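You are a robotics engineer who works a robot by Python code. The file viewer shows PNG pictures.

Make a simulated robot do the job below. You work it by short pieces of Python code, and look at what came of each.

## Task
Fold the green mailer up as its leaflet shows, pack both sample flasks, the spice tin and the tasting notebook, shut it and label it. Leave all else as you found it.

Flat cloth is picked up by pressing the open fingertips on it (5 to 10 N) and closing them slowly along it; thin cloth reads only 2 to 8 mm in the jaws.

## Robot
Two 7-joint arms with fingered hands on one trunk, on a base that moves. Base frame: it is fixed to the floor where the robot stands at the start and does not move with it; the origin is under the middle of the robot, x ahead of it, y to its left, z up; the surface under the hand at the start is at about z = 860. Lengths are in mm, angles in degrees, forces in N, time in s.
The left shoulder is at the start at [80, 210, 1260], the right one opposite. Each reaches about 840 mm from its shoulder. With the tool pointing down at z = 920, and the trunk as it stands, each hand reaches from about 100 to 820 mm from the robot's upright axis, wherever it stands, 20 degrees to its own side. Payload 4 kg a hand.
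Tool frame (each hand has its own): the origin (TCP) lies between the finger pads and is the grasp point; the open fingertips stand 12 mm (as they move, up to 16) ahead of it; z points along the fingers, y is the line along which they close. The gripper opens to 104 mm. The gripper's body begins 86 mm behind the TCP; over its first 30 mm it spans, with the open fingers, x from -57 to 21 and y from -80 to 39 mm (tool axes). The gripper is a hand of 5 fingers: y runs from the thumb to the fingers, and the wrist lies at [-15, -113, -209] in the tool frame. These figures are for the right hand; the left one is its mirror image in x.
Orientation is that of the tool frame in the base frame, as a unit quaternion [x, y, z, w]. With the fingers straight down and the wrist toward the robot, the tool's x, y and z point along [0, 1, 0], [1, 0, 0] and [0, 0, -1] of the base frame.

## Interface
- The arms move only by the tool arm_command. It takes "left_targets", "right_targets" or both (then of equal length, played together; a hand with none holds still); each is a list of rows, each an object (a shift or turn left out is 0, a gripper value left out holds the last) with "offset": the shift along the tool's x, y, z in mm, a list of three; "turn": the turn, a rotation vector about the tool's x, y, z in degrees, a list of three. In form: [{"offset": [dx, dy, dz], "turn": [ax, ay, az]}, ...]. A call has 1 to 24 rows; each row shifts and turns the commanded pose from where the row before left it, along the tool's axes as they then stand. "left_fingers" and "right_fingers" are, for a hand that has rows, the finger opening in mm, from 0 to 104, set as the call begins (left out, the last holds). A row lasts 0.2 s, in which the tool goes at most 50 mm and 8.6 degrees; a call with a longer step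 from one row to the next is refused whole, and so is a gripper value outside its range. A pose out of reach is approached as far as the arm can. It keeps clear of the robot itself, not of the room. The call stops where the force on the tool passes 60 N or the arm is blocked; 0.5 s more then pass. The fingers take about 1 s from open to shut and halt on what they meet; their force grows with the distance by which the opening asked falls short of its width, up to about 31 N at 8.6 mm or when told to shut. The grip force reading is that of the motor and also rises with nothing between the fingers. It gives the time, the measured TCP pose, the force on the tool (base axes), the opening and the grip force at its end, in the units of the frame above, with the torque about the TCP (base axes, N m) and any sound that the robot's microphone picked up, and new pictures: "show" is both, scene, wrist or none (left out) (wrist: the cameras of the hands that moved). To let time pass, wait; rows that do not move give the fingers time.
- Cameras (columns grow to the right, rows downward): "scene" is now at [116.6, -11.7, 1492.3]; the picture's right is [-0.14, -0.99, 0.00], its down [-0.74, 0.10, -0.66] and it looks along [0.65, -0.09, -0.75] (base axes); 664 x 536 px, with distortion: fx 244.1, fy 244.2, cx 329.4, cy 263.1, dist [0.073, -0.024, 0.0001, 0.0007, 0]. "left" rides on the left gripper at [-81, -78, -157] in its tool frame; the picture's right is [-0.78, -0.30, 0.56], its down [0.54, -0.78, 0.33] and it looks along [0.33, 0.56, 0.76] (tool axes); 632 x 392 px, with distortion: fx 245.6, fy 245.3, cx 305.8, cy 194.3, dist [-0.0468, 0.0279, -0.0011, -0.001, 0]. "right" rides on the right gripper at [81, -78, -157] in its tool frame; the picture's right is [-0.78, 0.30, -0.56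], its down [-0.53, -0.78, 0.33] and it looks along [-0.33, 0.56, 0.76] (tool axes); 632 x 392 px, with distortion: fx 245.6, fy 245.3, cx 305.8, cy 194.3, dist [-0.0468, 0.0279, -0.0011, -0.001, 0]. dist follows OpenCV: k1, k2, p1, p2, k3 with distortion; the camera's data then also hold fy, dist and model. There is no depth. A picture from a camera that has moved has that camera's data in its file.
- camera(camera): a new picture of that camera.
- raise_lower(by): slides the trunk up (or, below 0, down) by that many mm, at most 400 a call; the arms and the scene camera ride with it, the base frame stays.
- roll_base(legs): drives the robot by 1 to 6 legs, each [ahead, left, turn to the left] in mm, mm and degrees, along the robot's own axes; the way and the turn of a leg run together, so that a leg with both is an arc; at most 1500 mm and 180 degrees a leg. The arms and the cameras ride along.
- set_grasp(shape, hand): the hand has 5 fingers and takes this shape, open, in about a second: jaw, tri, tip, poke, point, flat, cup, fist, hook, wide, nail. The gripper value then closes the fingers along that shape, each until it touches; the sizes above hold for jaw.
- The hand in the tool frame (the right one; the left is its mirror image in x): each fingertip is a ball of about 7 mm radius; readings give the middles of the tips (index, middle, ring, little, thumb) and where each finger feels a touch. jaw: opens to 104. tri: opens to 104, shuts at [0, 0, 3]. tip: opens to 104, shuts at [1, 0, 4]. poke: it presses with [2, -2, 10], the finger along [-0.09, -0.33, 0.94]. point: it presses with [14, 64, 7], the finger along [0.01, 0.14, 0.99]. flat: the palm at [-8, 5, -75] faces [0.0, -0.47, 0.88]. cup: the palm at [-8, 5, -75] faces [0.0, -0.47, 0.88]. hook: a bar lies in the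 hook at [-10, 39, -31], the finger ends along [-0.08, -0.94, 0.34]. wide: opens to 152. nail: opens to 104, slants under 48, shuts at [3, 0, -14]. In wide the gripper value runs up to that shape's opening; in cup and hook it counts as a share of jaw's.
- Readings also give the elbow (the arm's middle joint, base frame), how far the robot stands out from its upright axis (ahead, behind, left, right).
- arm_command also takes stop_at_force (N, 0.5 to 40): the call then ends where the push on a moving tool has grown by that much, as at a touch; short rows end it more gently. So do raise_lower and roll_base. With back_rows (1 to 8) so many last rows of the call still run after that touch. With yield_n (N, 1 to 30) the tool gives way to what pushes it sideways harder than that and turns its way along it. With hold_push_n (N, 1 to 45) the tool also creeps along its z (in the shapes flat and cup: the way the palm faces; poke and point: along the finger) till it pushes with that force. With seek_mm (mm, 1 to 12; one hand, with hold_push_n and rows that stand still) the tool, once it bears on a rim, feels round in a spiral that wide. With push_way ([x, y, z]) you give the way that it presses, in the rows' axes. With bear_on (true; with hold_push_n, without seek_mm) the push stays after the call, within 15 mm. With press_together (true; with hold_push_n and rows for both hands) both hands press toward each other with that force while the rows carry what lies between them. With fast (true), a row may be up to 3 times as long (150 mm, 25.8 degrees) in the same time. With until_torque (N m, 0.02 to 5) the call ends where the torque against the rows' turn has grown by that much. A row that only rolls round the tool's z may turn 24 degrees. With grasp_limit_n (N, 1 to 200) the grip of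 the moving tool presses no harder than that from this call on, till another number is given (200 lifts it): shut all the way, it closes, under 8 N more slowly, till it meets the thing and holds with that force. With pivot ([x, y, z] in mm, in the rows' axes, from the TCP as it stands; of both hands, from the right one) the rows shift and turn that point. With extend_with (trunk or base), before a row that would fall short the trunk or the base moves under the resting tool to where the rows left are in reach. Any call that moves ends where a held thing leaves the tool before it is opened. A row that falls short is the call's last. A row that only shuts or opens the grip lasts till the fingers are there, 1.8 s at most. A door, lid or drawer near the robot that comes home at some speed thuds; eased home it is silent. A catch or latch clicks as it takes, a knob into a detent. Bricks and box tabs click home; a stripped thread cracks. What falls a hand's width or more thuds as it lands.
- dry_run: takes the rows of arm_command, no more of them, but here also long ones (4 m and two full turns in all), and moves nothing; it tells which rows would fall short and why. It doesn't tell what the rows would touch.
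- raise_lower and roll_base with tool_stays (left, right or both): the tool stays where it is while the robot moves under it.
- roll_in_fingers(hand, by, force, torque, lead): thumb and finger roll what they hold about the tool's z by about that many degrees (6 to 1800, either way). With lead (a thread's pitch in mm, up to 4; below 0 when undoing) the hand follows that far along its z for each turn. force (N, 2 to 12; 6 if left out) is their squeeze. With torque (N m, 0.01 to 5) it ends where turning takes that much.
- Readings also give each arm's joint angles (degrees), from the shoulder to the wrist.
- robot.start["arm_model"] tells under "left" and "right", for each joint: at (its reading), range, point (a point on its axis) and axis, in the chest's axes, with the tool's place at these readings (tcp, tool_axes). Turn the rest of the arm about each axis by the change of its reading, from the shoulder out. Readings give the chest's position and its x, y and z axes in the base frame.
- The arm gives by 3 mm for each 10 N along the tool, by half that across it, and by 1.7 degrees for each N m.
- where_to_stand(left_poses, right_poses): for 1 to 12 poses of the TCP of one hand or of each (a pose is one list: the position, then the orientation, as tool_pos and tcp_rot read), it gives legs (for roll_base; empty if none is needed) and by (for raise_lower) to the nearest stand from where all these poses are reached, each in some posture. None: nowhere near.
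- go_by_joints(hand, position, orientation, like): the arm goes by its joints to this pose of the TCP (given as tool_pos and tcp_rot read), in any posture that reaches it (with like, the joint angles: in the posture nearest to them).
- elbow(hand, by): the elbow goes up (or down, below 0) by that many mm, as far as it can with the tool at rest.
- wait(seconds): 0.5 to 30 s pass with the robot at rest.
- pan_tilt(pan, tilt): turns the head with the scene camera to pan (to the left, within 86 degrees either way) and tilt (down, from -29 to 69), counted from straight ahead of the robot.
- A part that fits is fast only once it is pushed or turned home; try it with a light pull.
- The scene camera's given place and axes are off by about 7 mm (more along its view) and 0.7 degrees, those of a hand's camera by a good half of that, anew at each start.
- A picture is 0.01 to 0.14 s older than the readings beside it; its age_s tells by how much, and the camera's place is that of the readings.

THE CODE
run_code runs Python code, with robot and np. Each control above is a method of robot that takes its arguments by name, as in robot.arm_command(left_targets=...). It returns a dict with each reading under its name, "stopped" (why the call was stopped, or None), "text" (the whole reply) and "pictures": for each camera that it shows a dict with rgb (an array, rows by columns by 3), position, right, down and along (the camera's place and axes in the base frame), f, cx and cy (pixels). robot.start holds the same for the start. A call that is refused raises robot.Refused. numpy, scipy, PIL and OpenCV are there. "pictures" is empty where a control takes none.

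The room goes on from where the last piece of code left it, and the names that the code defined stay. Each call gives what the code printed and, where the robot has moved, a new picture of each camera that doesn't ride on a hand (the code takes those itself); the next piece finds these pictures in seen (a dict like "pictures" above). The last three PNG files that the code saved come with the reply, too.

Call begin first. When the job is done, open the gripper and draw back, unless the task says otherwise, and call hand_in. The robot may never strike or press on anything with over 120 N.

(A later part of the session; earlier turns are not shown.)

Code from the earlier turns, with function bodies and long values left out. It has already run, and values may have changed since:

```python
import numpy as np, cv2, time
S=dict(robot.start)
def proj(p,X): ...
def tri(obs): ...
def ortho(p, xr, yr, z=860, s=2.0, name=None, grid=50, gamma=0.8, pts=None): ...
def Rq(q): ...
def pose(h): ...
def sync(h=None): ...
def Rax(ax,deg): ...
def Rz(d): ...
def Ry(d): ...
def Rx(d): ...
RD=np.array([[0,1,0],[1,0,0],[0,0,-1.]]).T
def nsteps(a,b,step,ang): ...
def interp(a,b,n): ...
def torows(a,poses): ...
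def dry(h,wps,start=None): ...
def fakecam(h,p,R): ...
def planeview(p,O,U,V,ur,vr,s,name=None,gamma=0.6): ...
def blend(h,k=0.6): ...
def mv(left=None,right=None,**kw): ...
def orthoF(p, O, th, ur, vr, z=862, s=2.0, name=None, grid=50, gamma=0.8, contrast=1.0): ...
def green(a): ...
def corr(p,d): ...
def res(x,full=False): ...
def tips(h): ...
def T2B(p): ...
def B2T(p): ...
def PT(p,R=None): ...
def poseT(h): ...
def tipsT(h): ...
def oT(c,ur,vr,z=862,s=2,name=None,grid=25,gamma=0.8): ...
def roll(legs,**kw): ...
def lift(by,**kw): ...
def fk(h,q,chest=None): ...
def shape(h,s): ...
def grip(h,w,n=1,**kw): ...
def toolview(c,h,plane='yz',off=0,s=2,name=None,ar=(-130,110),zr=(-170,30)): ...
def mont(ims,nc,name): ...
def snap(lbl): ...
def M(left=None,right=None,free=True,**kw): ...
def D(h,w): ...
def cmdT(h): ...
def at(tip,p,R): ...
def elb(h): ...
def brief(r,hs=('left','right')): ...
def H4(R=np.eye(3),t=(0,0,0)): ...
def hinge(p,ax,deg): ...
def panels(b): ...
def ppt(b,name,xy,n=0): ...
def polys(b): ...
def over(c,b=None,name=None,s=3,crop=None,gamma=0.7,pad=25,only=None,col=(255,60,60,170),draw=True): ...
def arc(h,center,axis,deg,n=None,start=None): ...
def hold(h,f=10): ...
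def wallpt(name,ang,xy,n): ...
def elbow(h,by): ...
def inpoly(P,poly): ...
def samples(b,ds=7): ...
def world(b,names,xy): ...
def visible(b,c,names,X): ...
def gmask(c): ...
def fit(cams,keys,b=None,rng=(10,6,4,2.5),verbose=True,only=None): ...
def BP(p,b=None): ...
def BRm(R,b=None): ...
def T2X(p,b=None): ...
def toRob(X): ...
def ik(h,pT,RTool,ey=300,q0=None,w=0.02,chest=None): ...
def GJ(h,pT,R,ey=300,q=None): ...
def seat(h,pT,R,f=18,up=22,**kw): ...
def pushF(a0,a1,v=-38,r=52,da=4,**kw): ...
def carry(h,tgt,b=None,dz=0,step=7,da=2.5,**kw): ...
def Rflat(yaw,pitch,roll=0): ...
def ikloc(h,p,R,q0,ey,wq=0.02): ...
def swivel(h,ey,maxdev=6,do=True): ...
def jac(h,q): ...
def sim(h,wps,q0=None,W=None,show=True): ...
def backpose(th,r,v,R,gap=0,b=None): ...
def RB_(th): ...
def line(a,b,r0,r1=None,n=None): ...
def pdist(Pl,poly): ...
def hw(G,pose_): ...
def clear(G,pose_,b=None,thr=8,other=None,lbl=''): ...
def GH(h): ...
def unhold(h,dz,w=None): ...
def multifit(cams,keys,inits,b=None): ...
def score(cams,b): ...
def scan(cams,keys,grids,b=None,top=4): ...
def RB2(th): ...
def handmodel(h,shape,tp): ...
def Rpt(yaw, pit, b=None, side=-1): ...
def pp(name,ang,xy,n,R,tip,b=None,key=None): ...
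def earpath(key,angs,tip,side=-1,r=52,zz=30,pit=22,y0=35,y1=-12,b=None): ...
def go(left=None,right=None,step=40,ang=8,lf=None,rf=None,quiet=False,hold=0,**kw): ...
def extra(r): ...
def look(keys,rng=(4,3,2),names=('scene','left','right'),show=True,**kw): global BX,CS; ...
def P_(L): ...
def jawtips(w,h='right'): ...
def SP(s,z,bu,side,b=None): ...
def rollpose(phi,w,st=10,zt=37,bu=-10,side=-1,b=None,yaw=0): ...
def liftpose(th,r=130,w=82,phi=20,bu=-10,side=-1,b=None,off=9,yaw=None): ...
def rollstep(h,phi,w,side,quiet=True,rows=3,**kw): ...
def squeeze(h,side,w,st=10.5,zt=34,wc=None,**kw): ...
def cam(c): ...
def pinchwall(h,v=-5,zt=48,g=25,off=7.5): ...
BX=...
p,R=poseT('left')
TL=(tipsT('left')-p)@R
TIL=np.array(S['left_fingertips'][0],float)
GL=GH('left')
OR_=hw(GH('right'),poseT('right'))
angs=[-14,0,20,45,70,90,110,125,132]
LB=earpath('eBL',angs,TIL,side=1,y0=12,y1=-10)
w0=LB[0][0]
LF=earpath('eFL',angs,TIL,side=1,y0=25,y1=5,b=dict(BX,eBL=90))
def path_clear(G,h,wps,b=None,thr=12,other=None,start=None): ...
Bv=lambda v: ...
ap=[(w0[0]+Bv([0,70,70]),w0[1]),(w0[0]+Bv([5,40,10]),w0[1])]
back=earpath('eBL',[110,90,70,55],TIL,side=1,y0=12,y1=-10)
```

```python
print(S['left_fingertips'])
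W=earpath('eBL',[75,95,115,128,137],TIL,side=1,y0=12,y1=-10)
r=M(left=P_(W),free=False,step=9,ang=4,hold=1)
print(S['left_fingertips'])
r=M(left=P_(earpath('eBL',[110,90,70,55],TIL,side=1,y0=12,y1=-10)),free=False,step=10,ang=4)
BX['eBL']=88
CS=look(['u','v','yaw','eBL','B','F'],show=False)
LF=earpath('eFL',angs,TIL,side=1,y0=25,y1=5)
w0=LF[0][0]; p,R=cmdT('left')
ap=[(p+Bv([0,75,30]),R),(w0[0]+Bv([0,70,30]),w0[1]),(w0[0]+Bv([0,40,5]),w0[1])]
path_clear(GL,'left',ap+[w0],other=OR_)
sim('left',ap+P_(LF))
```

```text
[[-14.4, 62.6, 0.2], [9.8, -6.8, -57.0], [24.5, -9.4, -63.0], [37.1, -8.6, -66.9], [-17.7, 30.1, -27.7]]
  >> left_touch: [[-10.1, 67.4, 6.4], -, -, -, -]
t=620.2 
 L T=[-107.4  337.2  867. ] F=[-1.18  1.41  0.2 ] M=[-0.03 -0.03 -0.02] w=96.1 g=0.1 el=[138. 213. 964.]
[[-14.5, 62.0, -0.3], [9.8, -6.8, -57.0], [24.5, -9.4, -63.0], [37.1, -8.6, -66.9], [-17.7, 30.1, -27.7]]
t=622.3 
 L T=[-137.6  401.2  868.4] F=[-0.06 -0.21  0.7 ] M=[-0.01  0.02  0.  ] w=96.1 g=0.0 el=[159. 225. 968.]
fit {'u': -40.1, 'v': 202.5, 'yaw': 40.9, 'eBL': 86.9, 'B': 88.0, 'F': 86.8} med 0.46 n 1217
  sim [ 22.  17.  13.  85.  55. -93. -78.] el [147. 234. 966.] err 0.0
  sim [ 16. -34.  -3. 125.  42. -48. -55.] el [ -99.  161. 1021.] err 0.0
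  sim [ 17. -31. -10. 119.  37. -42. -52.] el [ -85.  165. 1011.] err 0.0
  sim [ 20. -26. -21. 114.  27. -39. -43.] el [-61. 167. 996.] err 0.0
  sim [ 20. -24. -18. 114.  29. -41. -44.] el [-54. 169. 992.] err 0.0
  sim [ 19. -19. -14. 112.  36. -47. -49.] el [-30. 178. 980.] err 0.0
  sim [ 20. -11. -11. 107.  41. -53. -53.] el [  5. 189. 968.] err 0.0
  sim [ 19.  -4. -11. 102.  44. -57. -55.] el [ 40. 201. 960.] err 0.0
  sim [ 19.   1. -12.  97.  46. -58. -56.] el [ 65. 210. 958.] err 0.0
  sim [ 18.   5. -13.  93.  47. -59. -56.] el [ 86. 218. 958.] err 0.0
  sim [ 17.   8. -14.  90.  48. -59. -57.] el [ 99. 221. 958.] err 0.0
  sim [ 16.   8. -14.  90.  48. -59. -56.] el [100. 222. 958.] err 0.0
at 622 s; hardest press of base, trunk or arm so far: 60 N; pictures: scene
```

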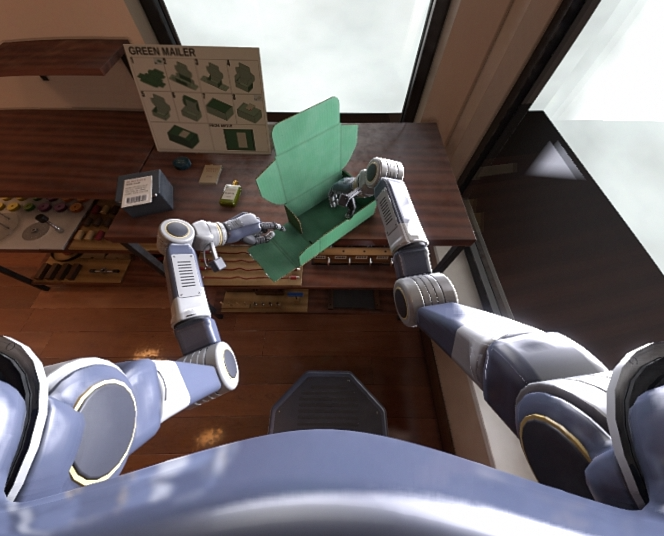

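```python
q=np.array(S['left_joint angles']); pB,RB_,pts=fk('left',q)
for ey in (270,300):
    q2=q.copy()
    for y in np.linspace(225,ey,8): q2=ikloc('left',pB,RB_,q2,y)
    print(ey,np.round(q2))
    ap=[(p+Bv([0,55,20]),R),(w0[0]+Bv([0,45,15]),w0[1])]
    sim('left',ap+P_(LF),q0=q2)
path_clear(GL,'left',ap+[w0],other=OR_)
print([ (j['range']) for j in robot.start['arm_model']['left']['joints']] if 'joints' in robot.start['arm_model']['left'] else robot.start['arm_model']['left'])
```

```text
270 [ 38.  20. -23.  77.  63. -73. -73.]
  sim [ 45.  18. -21.  83.  63. -83. -74.] el [128. 269. 967.] err 0.0
  sim [ 44. -36. -23. 121.  39. -53. -68.] el [ -64.   85. 1026.] err 0.0
  sim [ 47. -33. -35. 114.  31. -47. -61.] el [ -49.   90. 1015.] err 0.0
  sim [ 48. -30. -34. 114.  32. -48. -61.] el [ -41.   96. 1008.] err 0.0
  sim [ 49. -23. -34. 112.  36. -54. -61.] el [-18. 118. 989.] err 0.0
  sim [ 50. -14. -35. 107.  39. -58. -59.] el [ 13. 151. 971.] err 0.0
  sim [ 49.  -5. -38. 102.  43. -59. -57.] el [ 42. 187. 961.] err 0.0
  sim [ 47.   1. -41.  97.  46. -58. -55.] el [ 65. 214. 958.] err 0.0
  sim [ 45.   7. -43.  93.  49. -57. -54.] el [ 85. 236. 959.] err 0.0
  sim [ 43.  10. -44.  90.  51. -56. -53.] el [ 98. 247. 960.] err 0.0
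  sim [ 42.  10. -44.  90.  50. -55. -52.] el [100. 248. 961.] err 0.0
300 [ 51.  23. -42.  77.  70. -68. -70.]
  sim [ 59.  21. -40.  83.  69. -78. -72.] el [116. 297. 973.] err 0.0
  sim [ 62. -42. -30. 121.  38. -61. -79.] el [ -29.   28. 1046.] err 0.0
  sim [ 65. -41. -40. 114.  32. -54. -77.] el [ -21.   28. 1042.] err 0.0
  sim [ 67. -39. -41. 114.  32. -55. -75.] el [ -13.   34. 1033.] err 0.0
  sim [ 70. -31. -44. 112.  34. -61. -73.] el [   7.   59. 1009.] err 0.0
  sim [ 74. -21. -51. 107.  37. -64. -68.] el [ 30. 101. 983.] err 0.0
  sim [ 77.  -9. -62. 102.  41. -62. -61.] el [ 49. 159. 964.] err 0.0
  sim [ 75.   3. -70.  97.  47. -57. -53.] el [ 64. 225. 958.] err 0.0
  sim [ 67.  13. -72.  93.  53. -51. -48.] el [ 86. 275. 964.] err 0.0
  sim [ 62.  17. -71.  90.  56. -49. -47.] el [102. 293. 970.] err 0.0
  sim [ 61.  18. -71.  90.  55. -48. -46.] el [105. 294. 970.] err 0.0
1 5 index-eFL:12
{'at': [4.57, 26.5, -2.73, 111.67, 2.3, -101.06, -0.53], 'range': [[-107.0, 107.0], [-66.0, 124.0], [-147.0, 147.0], [2.0, 147.0], [-164.0, 164.0], [-115.0, 115.0], [-172.0, 172.0]], 'point': [[76.7, 210.2, 70.3], [76.9, 210.2, 0.3], [117.1, 213.4, -80.2], [193.1, 220.3, -276.8], [242.1, 220.4, -191.9], [377.9, 222.2, -39.6], [420.2, 222.2, -95.4]], 'axis': [[-0.0025, 0.0001, 1.0], [0.0797, -0.9968, 0.0003], [-0.447, -0.0355, 0.8938], [0.0371, -0.9991, -0.0211], [-0.6655, -0.009, -0.7463], [0.0072, -1.0, 0.0056], [-0.6048, 0.0001, 0.7963]], 'slides': [False, False, False, False, False, False, False], 'tcp': [492.1, 207.2, -248.4], 'tool_axes': [[0.0001, 1.0, 0.0], [1.0, -0.0001, 0.0038], [0.0038, 0.0, -1.0]]}
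at 622 s; hardest press of base, trunk or arm so far: 60 N; pictures: none, as the robot has not moved
```

```python
for ey in (205,190):
    q2=q.copy()
    for y in np.linspace(225,ey,5): q2=ikloc('left',pB,RB_,q2,y)
    print(ey,np.round(q2))
    sim('left',ap+P_(LF)[::2],q0=q2)
```

```text
205 [  2.  21.  26.  77.  49. -83. -80.]
  sim [  8.  19.  28.  83.  50. -93. -80.] el [161. 212. 969.] err 0.0
  sim [ -3. -31.   2. 121.  33. -38. -39.] el [ -91.  219. 1010.] err 0.0
  sim [  1. -24.  -8. 114.  22. -36. -30.] el [-59. 213. 991.] err 0.0
  sim [ -2. -18.   2. 112.  35. -43. -41.] el [-32. 215. 979.] err 0.0
  sim [ -2.  -4.   9. 102.  45. -56. -53.] el [ 39. 209. 960.] err 0.0
  sim [ -2.   5.   9.  93.  46. -61. -58.] el [ 87. 208. 958.] err 0.0
  sim [ -3.   8.   7.  90.  46. -60. -58.] el [101. 207. 958.] err 0.0
190 [ -5.  22.  37.  77.  46. -85. -82.]
  sim [  0.  21.  39.  83.  46. -95. -82.] el [170. 199. 972.] err 0.0
  sim [-11. -31.   7. 121.  31. -36. -32.] el [ -89.  243. 1011.] err 0.0
  sim [ -8. -23.  -3. 114.  20. -35. -24.] el [-56. 231. 990.] err 0.0
  sim [-11. -18.   9. 112.  34. -41. -38.] el [-32. 231. 979.] err 0.0
  sim [-11.  -4.  18. 102.  45. -55. -53.] el [ 38. 213. 960.] err 0.0
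  sim [-11.   5.  18.  93.  46. -61. -59.] el [ 88. 203. 958.] err 0.0
  sim [-12.   8.  17.  90.  45. -61. -59.] el [101. 200. 959.] err 0.0
at 622 s; hardest press of base, trunk or arm so far: 60 N; pictures: none, as the robot has not moved
```

```python
M(left=ap[0])
swivel('left',205)
qs=sim('left',ap[1:]+P_(LF)[::2])
els=[toRob(fk('left',x)[2][3]) for x in qs]
if min(e[1] for e in els)>185:
    M(left=ap[1:]); M(left=w0,step=12)
    W=earpath('eFL',[0,20,45,70,90,110,125,136],TIL,side=1,y0=25,y1=5)
    r=M(left=P_(W),free=False,step=9,ang=4,hold=1)
    r=M(left=P_(earpath('eFL',[110,90,70,55],TIL,side=1,y0=25,y1=5)),free=False,step=10,ang=4)
    BX['eFL']=88
    CS=look(['u','v','yaw','eBL','eFL','B','F'])
```

```text
t=623.3 
 L T=[-174.2  441.6  888.4] F=[ 0.35 -0.24 -0.1 ] M=[0.01 0.02 0.01] w=96.1 g=0.1 el=[147. 230. 964.]
 sw [  4.  19.  33.  84.  49. -94. -81.] 2.6 [162. 205. 969.]
t=624.3 
 L T=[-173.5  440.9  888.8] F=[-0.63 -0.42  0.1 ] M=[ 0.02 -0.02  0.01] w=96.1 g=0.0 el=[161. 209. 972.]
[5.4, 19.1, 31.7, 83.4, 49.6, -93.6, -80.7]
  sim [ -6. -31.   3. 121.  33. -37. -37.] el [ -91.  226. 1010.] err 0.0
  sim [ -2. -23.  -6. 114.  21. -36. -28.] el [-58. 218. 990.] err 0.0
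  sim [ -5. -18.   4. 112.  35. -43. -40.] el [-32. 219. 978.] err 0.0
  sim [ -4.  -4.  12. 102.  45. -56. -53.] el [ 39. 210. 960.] err 0.0
  sim [ -5.   5.  12.  93.  46. -61. -58.] el [ 87. 206. 957.] err 0.0
  sim [ -6.   8.  10.  90.  46. -61. -58.] el [101. 205. 958.] err 0.0
t=626.2 
 L T=[-300.6  330.   881.3] F=[ 0.28  0.15 -0.8 ] M=[ 0.05  0.02 -0.02] w=96.1 g=0.0 el=[ -92.  226. 1009.]
t=627.4 
 L T=[-271.6  297.8  865.2] F=[-0.92  0.03 -0.9 ] M=[0.02 0.01 0.02] w=96.1 g=0.1 el=[-60. 219. 992.]
  >> left_touch: [[-18.1, 70.4, 4.7], -, -, -, -]
t=632.2 
 L T=[-154.8  296.4  866.9] F=[-0.19  2.1   0.2 ] M=[-0.01  0.05 -0.01] w=0.0 g=0.1 el=[ 96. 204. 958.]
t=634.5 
 L T=[-216.1  335.8  868.3] F=[-0.73 -0.44 -0.4 ] M=[-0.01 -0.01 -0.02] w=0.0 g=0.1 el=[ 12. 212. 965.]
fit {'u': -39.9, 'v': 202.2, 'yaw': 40.8, 'eBL': 86.3, 'eFL': 88.5, 'B': 87.9, 'F': 86.6} med 0.46 n 1219
at 634 s; hardest press of base, trunk or arm so far: 60 N; pictures: scene, a.png, b.png, c.png
```

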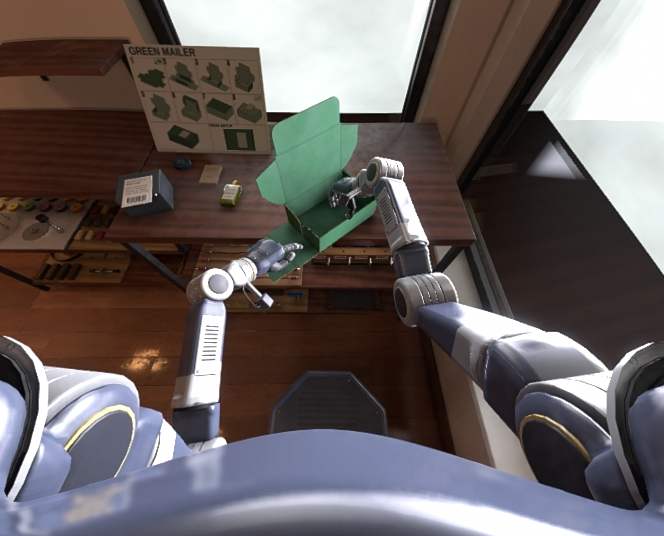

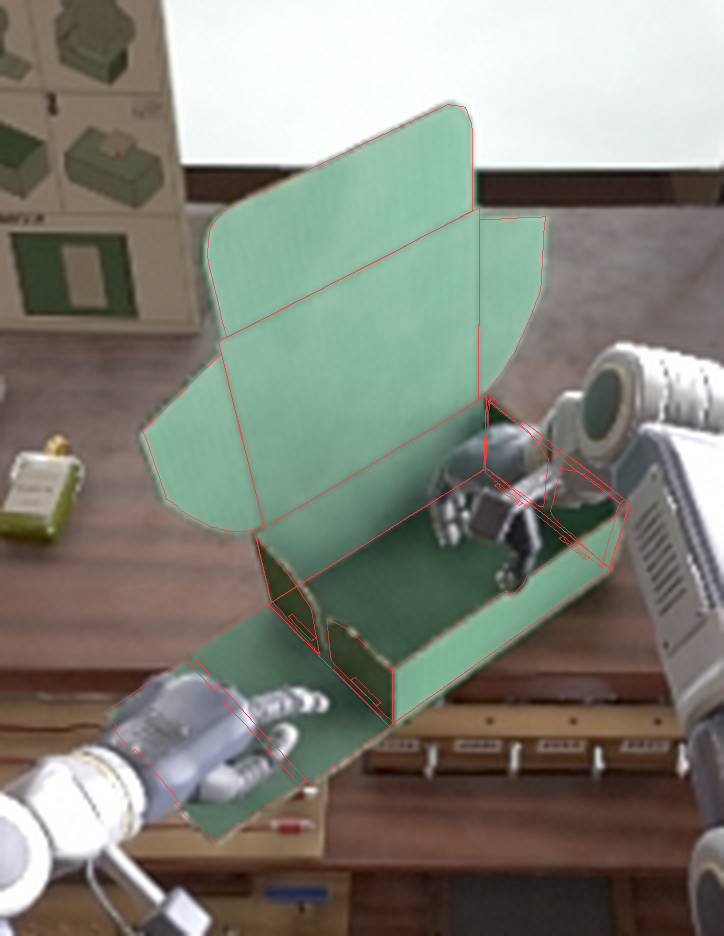

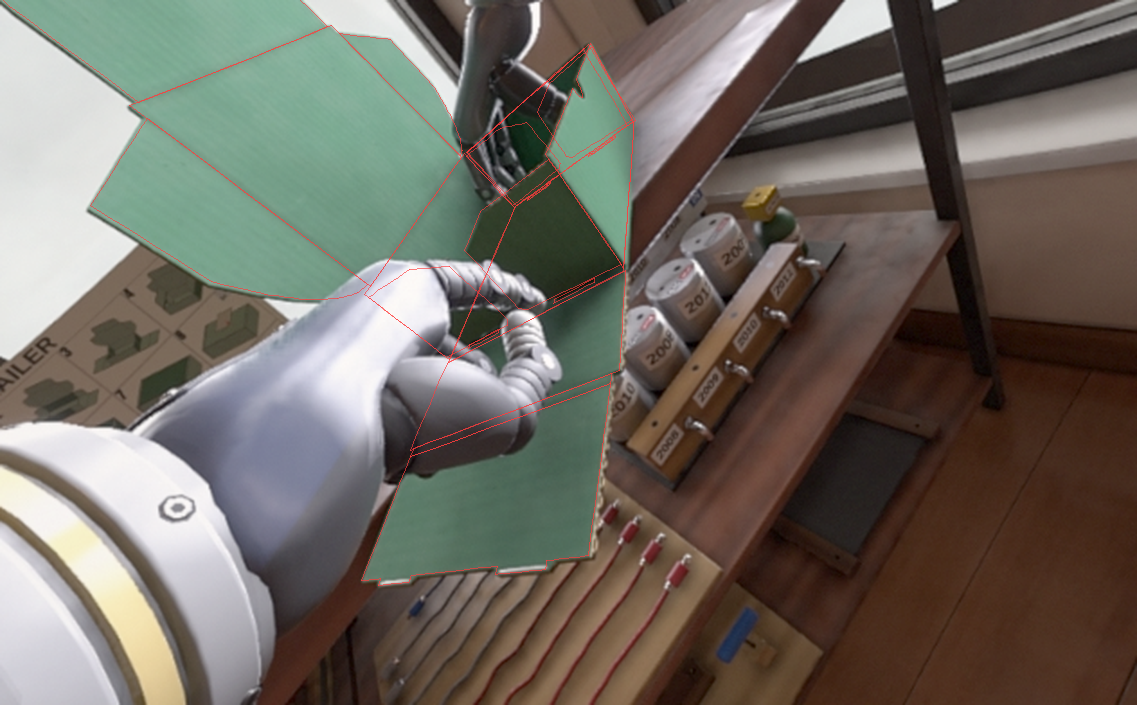

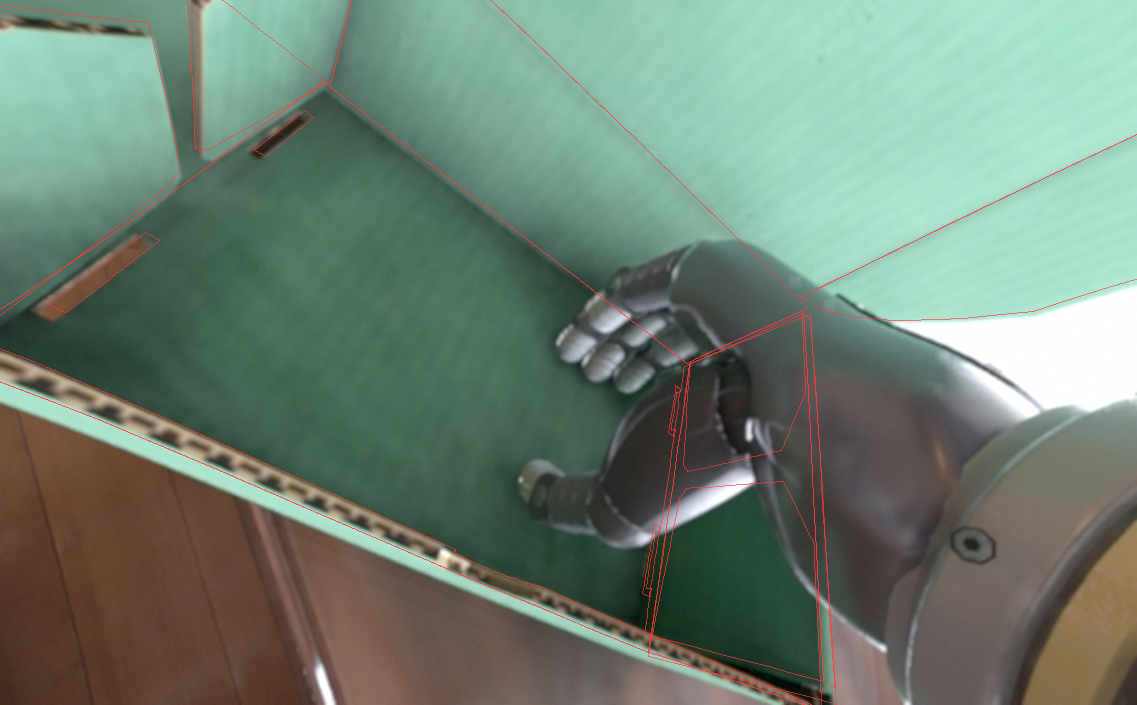

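```python
p,R=cmdT('left')
GJW=handmodel('left','jaw',jawtips(82,'left'))
A0=liftpose(0,r=205,side=1,off=-70); A1=liftpose(0,r=205,side=1,off=22); A2=liftpose(0,r=130,side=1,off=20)
ret=[(p+Bv([0,50,50]),R),A0]
ths=[0,10,20,30,42,55,68,80,90]
LW=[liftpose(t,side=1) for t in ths]
RW=[rollpose(ph,w,st=np.interp(ph,[20,60,90],[12.5,11.5,10]),side=1) for ph,w in [(20,82),(40,78),(62,65),(76,54),(88,32)]]
qs=sim('left',ret+[A1,A2]+LW+RW)
path_clear(GL,'left',ret,other=OR_)
path_clear(GJW,'left',[A1,A2],other=OR_,start=A0)
for t,w in zip(ths,LW): clear(GJW,w,dict(BX,sL=t),thr=10,other=OR_,lbl=str(t))
```

```text
sim [ -2. -11.  18. 116.  47. -66. -51.] el [  5. 208. 966.] err 0.0
  sim [  15.  -18.   23.   78.  125.  -77. -125.] el [-25. 175. 977.] err 0.0
  sim [  15.   -6.   29.   50.  120.  -90. -139.] el [ 32. 189. 961.] err 0.0
  sim [  10.   -6.   14.   50.  134.  -77. -147.] el [ 31. 198. 961.] err 0.0
  sim [  10.   -7.   13.   54.  134.  -75. -145.] el [ 22. 197. 962.] err 0.0
  sim [  10.   -7.   17.   60.  128.  -76. -137.] el [ 23. 196. 962.] err 0.0
  sim [   9.   -6.   19.   64.  122.  -77. -130.] el [ 28. 197. 961.] err 0.0
  sim [   9.   -4.   20.   67.  117.  -79. -123.] el [ 38. 198. 960.] err 0.0
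  sim [   9.   -1.   21.   69.  113.  -81. -117.] el [ 55. 201. 958.] err 0.0
  sim [   8.    4.   20.   68.  109.  -84. -111.] el [ 80. 204. 957.] err 0.0
  sim [   6.    4.   18.   71.  110.  -78. -110.] el [ 83. 205. 957.] err 0.0
  sim [   3.    6.   17.   71.  111.  -74. -110.] el [ 90. 206. 957.] err 0.0
  sim [   1.    8.   15.   70.  111.  -70. -110.] el [ 99. 206. 958.] err 0.0
  sim [  -2.   11.   14.   66.  113.  -67. -113.] el [115. 205. 959.] err 0.0
  sim [ -0.  12.   9.  79.  84. -57. -88.] el [119. 208. 960.] err 0.0
  sim [ -1.  18.   4.  84.  52. -62. -59.] el [155. 208. 967.] err 0.0
  sim [ -3.  25.   0.  82.  36. -71. -47.] el [187. 206. 977.] err 0.0
  sim [ -4.  30.  -3.  78.  27. -79. -40.] el [213. 203. 989.] err 0.0
1 2 index-iL:1 middle-iL:5
1 3 index-iL:-8 middle-iL:-9 ring-iL:-0 little-iL:7
0 index-iL:-9 middle-iL:-8 ring-iL:-6 little-iL:3
10 index-iL:-8 middle-iL:-7 ring-iL:-6 little-iL:2
20 index-iL:-7 middle-iL:-8 ring-iL:-2 little-iL:3
30 index-iL:-3 middle-iL:-4 ring-iL:1 little-iL:6
42 index-iL:0 middle-iL:-0 ring-iL:4 little-iL:9
55 index-iL:1 middle-iL:1 ring-iL:3
68 index-iL:1 middle-iL:1 ring-iL:3
80 index-iL:1 middle-iL:1 ring-iL:4
90 index-iL:0 middle-iL:0 ring-iL:4
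at 634 s; hardest press of base, trunk or arm so far: 60 N; pictures: none, as the robot has not moved
```

```python
A1=liftpose(0,r=200,side=1,off=36); A2=liftpose(0,r=130,side=1,off=36)
path_clear(GJW,'left',[A1,A2],other=OR_,start=A0,thr=8)
for nm,w in (('A1',A1),('A2',A2)):
    X=np.vstack(list(hw(GJW,w).values())); print(nm,'max u',(X[:,0]+X[:,3]).max().round(),'min z',(X[:,2]-X[:,3]).min().round(), 'cam',(w[0]+w[1]@np.array([-81,-78,-157.])).round())
M(left=ret)
shape('left','jaw'); grip('left',82,n=3,grasp_limit_n=12)
print(S['left_fingertips'])
CS=look([],show=True)
```

```text
1 2 index-iL:1 middle-iL:1
A1 max u -240.0 min z 668.0 cam [-466.  443.  761.]
A2 max u -194.0 min z 668.0 cam [-420.  390.  761.]
t=636.8 
 L T=[-277.6  449.9  885.9] F=[-0.47  0.32  0.  ] M=[-0.05 -0.03  0.  ] w=0.0 g=0.1 el=[-28. 173. 975.]
[[-6.2, 48.2, 4.0], [11.1, 47.9, 4.1], [26.7, 49.1, -0.1], [43.0, 49.4, -15.1], [-0.4, -49.1, 3.2]]
at 639 s; hardest press of base, trunk or arm so far: 60 N; pictures: scene, a.png, b.png, c.png
```

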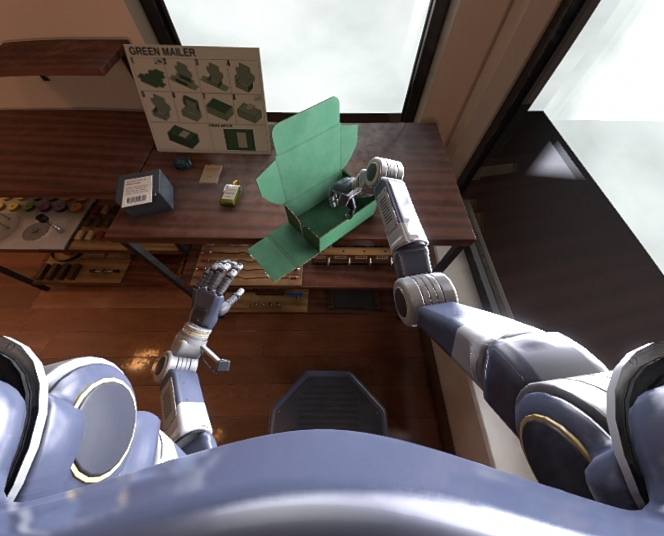

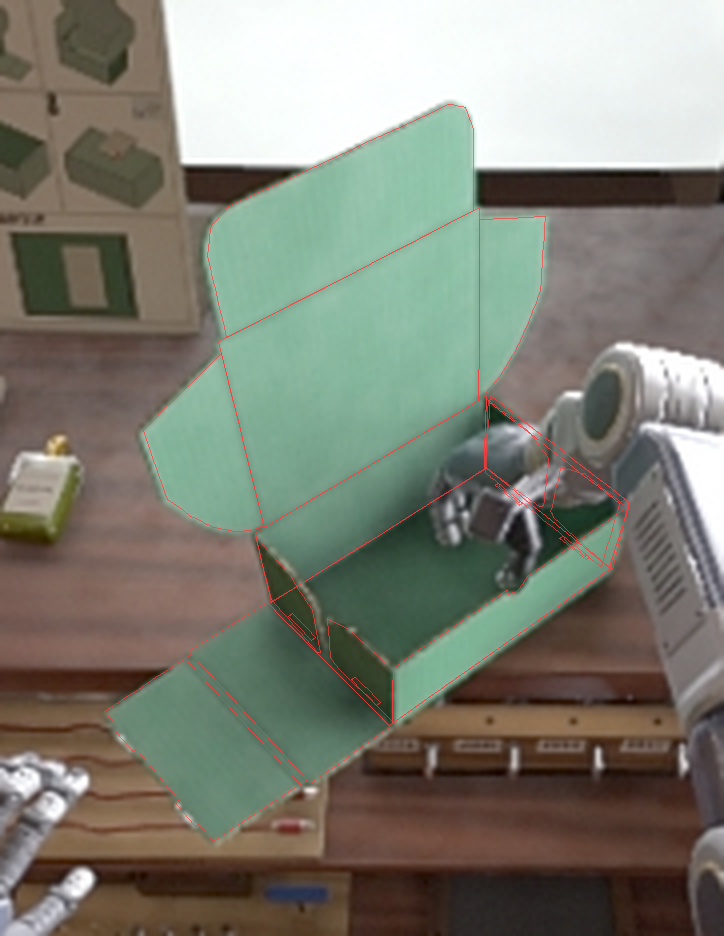

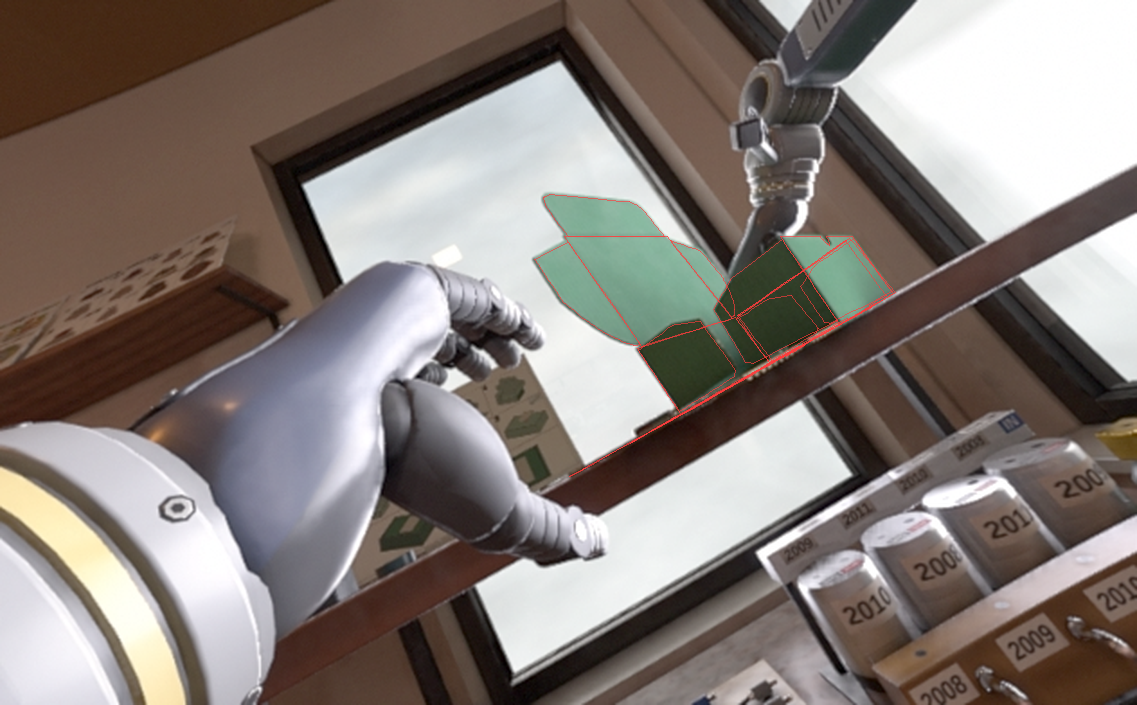

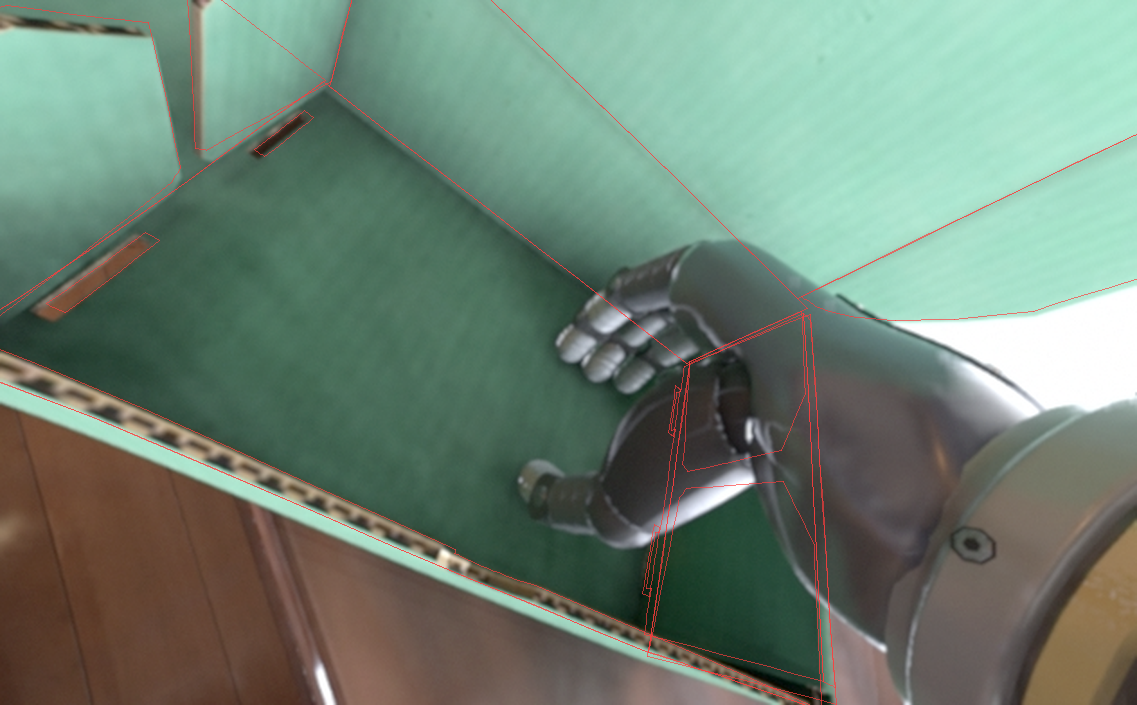

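```python
A1=liftpose(0,r=200,side=1,off=42); A2=liftpose(0,r=130,side=1,off=42)
M(left=[A1],step=25); M(left=[A2],step=15,free=False)
LW=[liftpose(t,side=1) for t in [0,10,20,30,42,55,68,80,88]]
r=M(left=LW,free=False,step=10,ang=4,hold=1)
BX['sL']=88
CS=look(['u','v','yaw','sL','pL','iL','B','F'])
```

```text
t=640.4 
 L T=[-274.5  444.6  774.8] F=[1.05 0.91 0.7 ] M=[ 0.01 -0.03  0.02] w=83.5 g=0.0 el=[ 53. 193. 958.]
t=641.8 
 L T=[-228.7  391.5  774.6] F=[ 0.82 -0.56 -1.1 ] M=[-0.   -0.04  0.01] w=83.5 g=0.2 el=[ 51. 200. 959.]
  >> left_touch: [[-8.3, 53.2, 11.1], [6.7, 49.5, 12.3], -, -, -]
t=648.2 
 L T=[-147.6  311.8  945.5] F=[-0.53  0.1   0.9 ] M=[-0.   -0.04 -0.01] w=83.9 g=0.1 el=[ 93. 207. 958.]
fit {'u': -39.6, 'v': 201.5, 'yaw': 41.1, 'sL': 91.2, 'pL': -48.0, 'iL': 47.3, 'B': 87.8, 'F': 86.9} med 0.37 n 974
at 648 s; hardest press of base, trunk or arm so far: 60 N; pictures: scene, a.png, b.png, c.png
```

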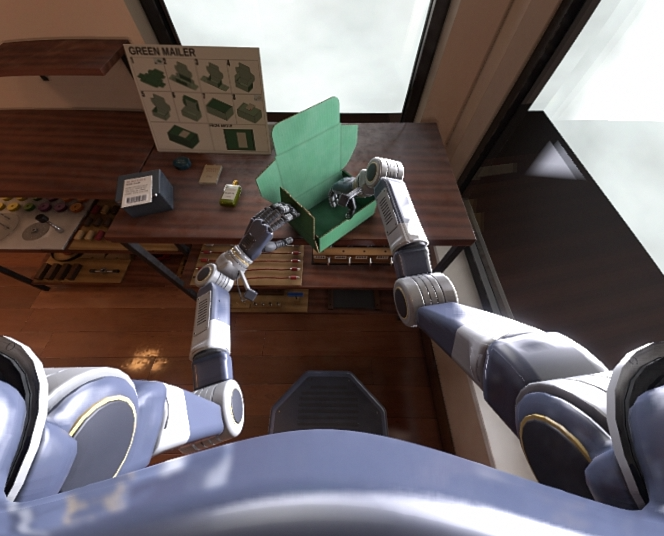

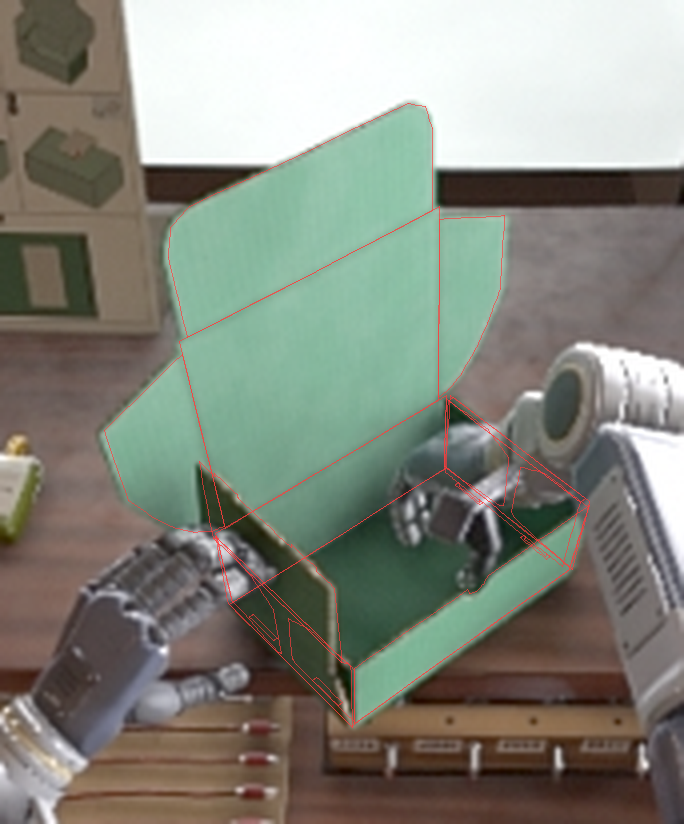

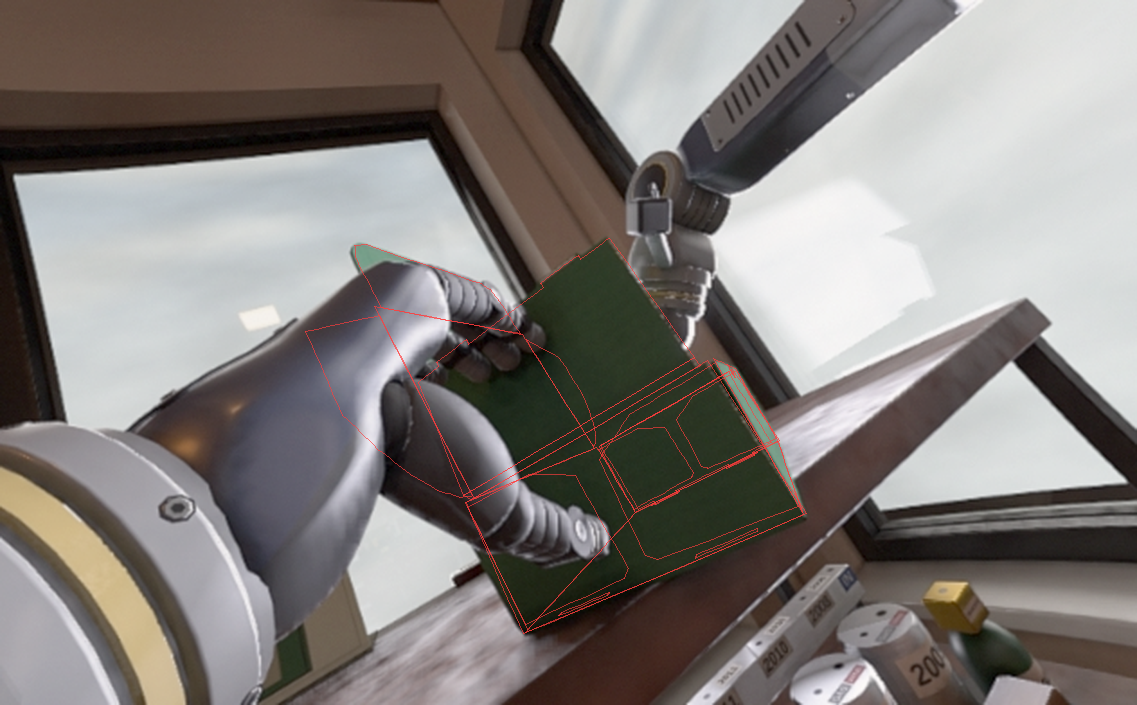

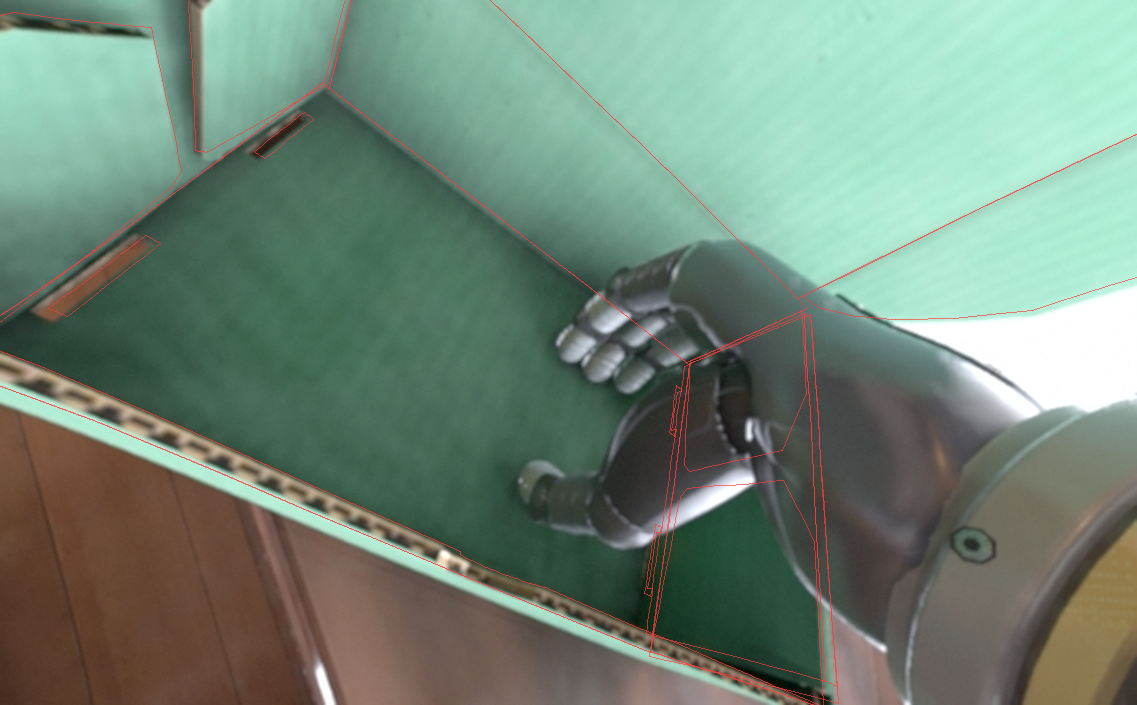

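```python
BX.update(sL=90,pL=0,iL=0)
for ph,w in [(20,82),(30,82),(40,78),(48,74)]:
    r=rollstep('left',ph,w,1)
    if r['stopped']: break
CS=[cam(n) for n in ('scene','left','right')]
BX.update(pL=50)
BX=scan(CS,['iL'],[np.arange(0,90,5)])
CS=look(['pL','iL'])
```

```text
>> left_touch: [-, [9.2, 47.6, 12.1], -, -, -]
phi 20 w 82->81.8 g 0.1 F(box) [1.5 1.3 0.1] [[0.0, 98.0, 128.0], [-11.0, 131.0, 37.0]]
  >> left_touch: [-, [10.5, 49.6, 12.4], -, -, -]
phi 30 w 82->83.1 g 0.1 F(box) [-1.4  1.3  1.6] [[1.0, 82.0, 120.0], [-10.0, 131.0, 35.0]]
  >> left_touch: [[-6.1, 37.2, 9.3], -, -, -, [0.1, -37.3, 8.4]]
phi 40 w 78->73.3 g 2.2 F(box) [-0.4  2.8  2.1] [[1.0, 72.0, 108.0], [-10.0, 127.0, 42.0]]
  >> left_touch: [-, [12.3, 44.6, 11.8], -, -, -]
phi 48 w 74->72.1 g 0.0 F(box) [-0.1  0.5  2.2] [[2.0, 62.0, 98.0], [-9.0, 128.0, 38.0]]
[(592, [40.0]), (590, [45.0]), (588, [35.0]), (585, [50.0])]
fit {'pL': 114.1, 'iL': -31.8} med 0.65 n 1096
at 654 s; hardest press of base, trunk or arm so far: 60 N; pictures: scene, a.png, b.png, c.png
```

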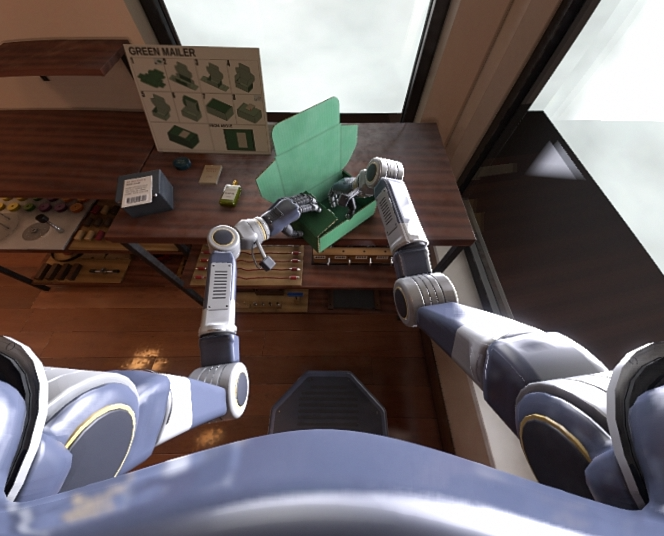

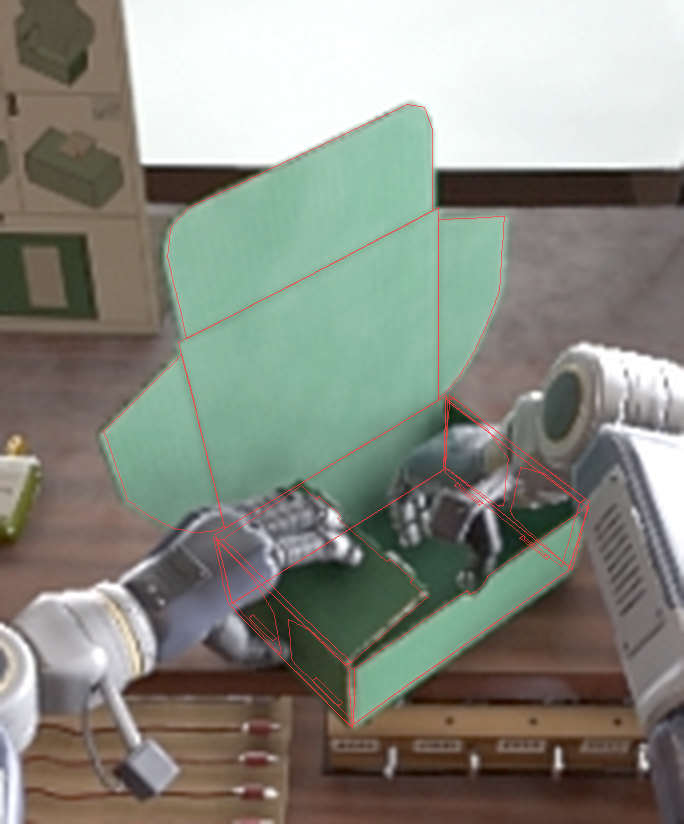

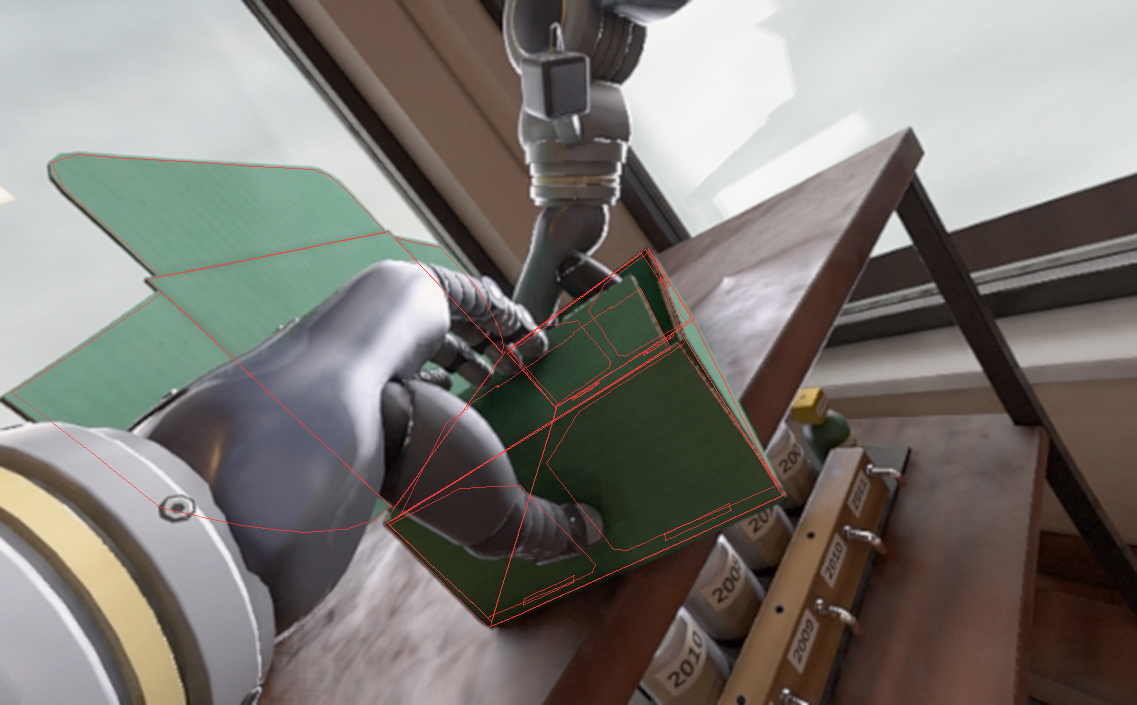

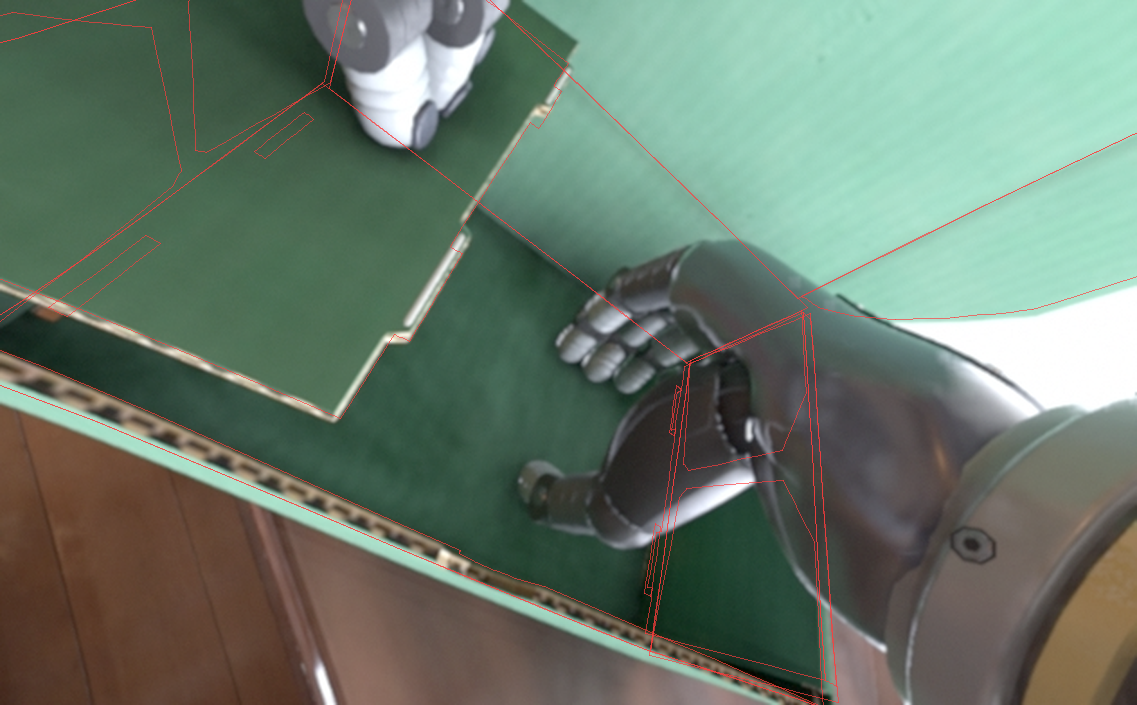

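```python
for ph,w in [(55,70),(62,65),(70,60),(76,54),(81,47),(85,40),(88,32)]:
    r=rollstep('left',ph,w,1)
    if r['stopped']: break
BX.update(pL=90,iL=60)
CS=look(['iL'])
```

```text
>> left_touch: [[-6.2, 38.4, 8.7], [12.3, 40.9, 10.5], -, -, -]
phi 55 w 70->71.3 g 0.0 F(box) [0.3 1.5 1.8] [[3.0, 60.0, 86.0], [-9.0, 131.0, 36.0]]
  >> left_touch: [[-6.7, 31.0, 8.0], [11.4, 32.2, 8.5], [26.3, 26.2, 4.4], -, [0.0, -31.5, 6.0]]
phi 62 w 65->57.2 g 1.7 F(box) [0.  0.4 1.3] [[2.0, 62.0, 72.0], [-9.0, 128.0, 39.0]]
  >> left_touch: [[-6.0, 32.1, 8.5], -, [27.5, 27.9, 4.9], -, -]
phi 70 w 60->59.1 g 0.1 F(box) [0.1 0.1 1.4] [[2.0, 58.0, 64.0], [-10.0, 129.0, 39.0]]
  >> left_touch: [[-6.0, 29.6, 8.6], [11.4, 31.7, 9.9], -, -, -]
phi 76 w 54->53.7 g 0.1 F(box) [-0.1  0.1  0.8] [[1.0, 61.0, 52.0], [-11.0, 129.0, 38.0]]
  >> left_touch: [[-5.7, 26.2, 7.2], [12.3, 26.1, 8.2], -, -, [-0.2, -23.3, 3.4]]
phi 81 w 47->46.3 g 5.3 F(box) [-0.4  0.9  1.3] [[2.0, 67.0, 48.0], [-10.0, 127.0, 39.0]]
  >> left_touch: [[-6.4, 19.7, 5.7], [11.2, 20.2, 7.0], -, -, [0.1, -17.8, 3.2]]
phi 85 w 40->37.5 g 3.7 F(box) [0.4 2.5 1.1] [[3.0, 76.0, 41.0], [-8.0, 126.0, 37.0]]
  >> left_touch: [[-6.9, 15.2, 4.5], [10.7, 17.4, 5.8], -, -, [0.0, -14.4, 1.9]]
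phi 88 w 32->33.0 g 9.6 F(box) [0.5 4.2 0.5] [[2.0, 85.0, 36.0], [-9.0, 127.0, 36.0]]
fit {'iL': 63.2} med 0.44 n 962
at 661 s; hardest press of base, trunk or arm so far: 60 N; pictures: scene, a.png, b.png, c.png
```

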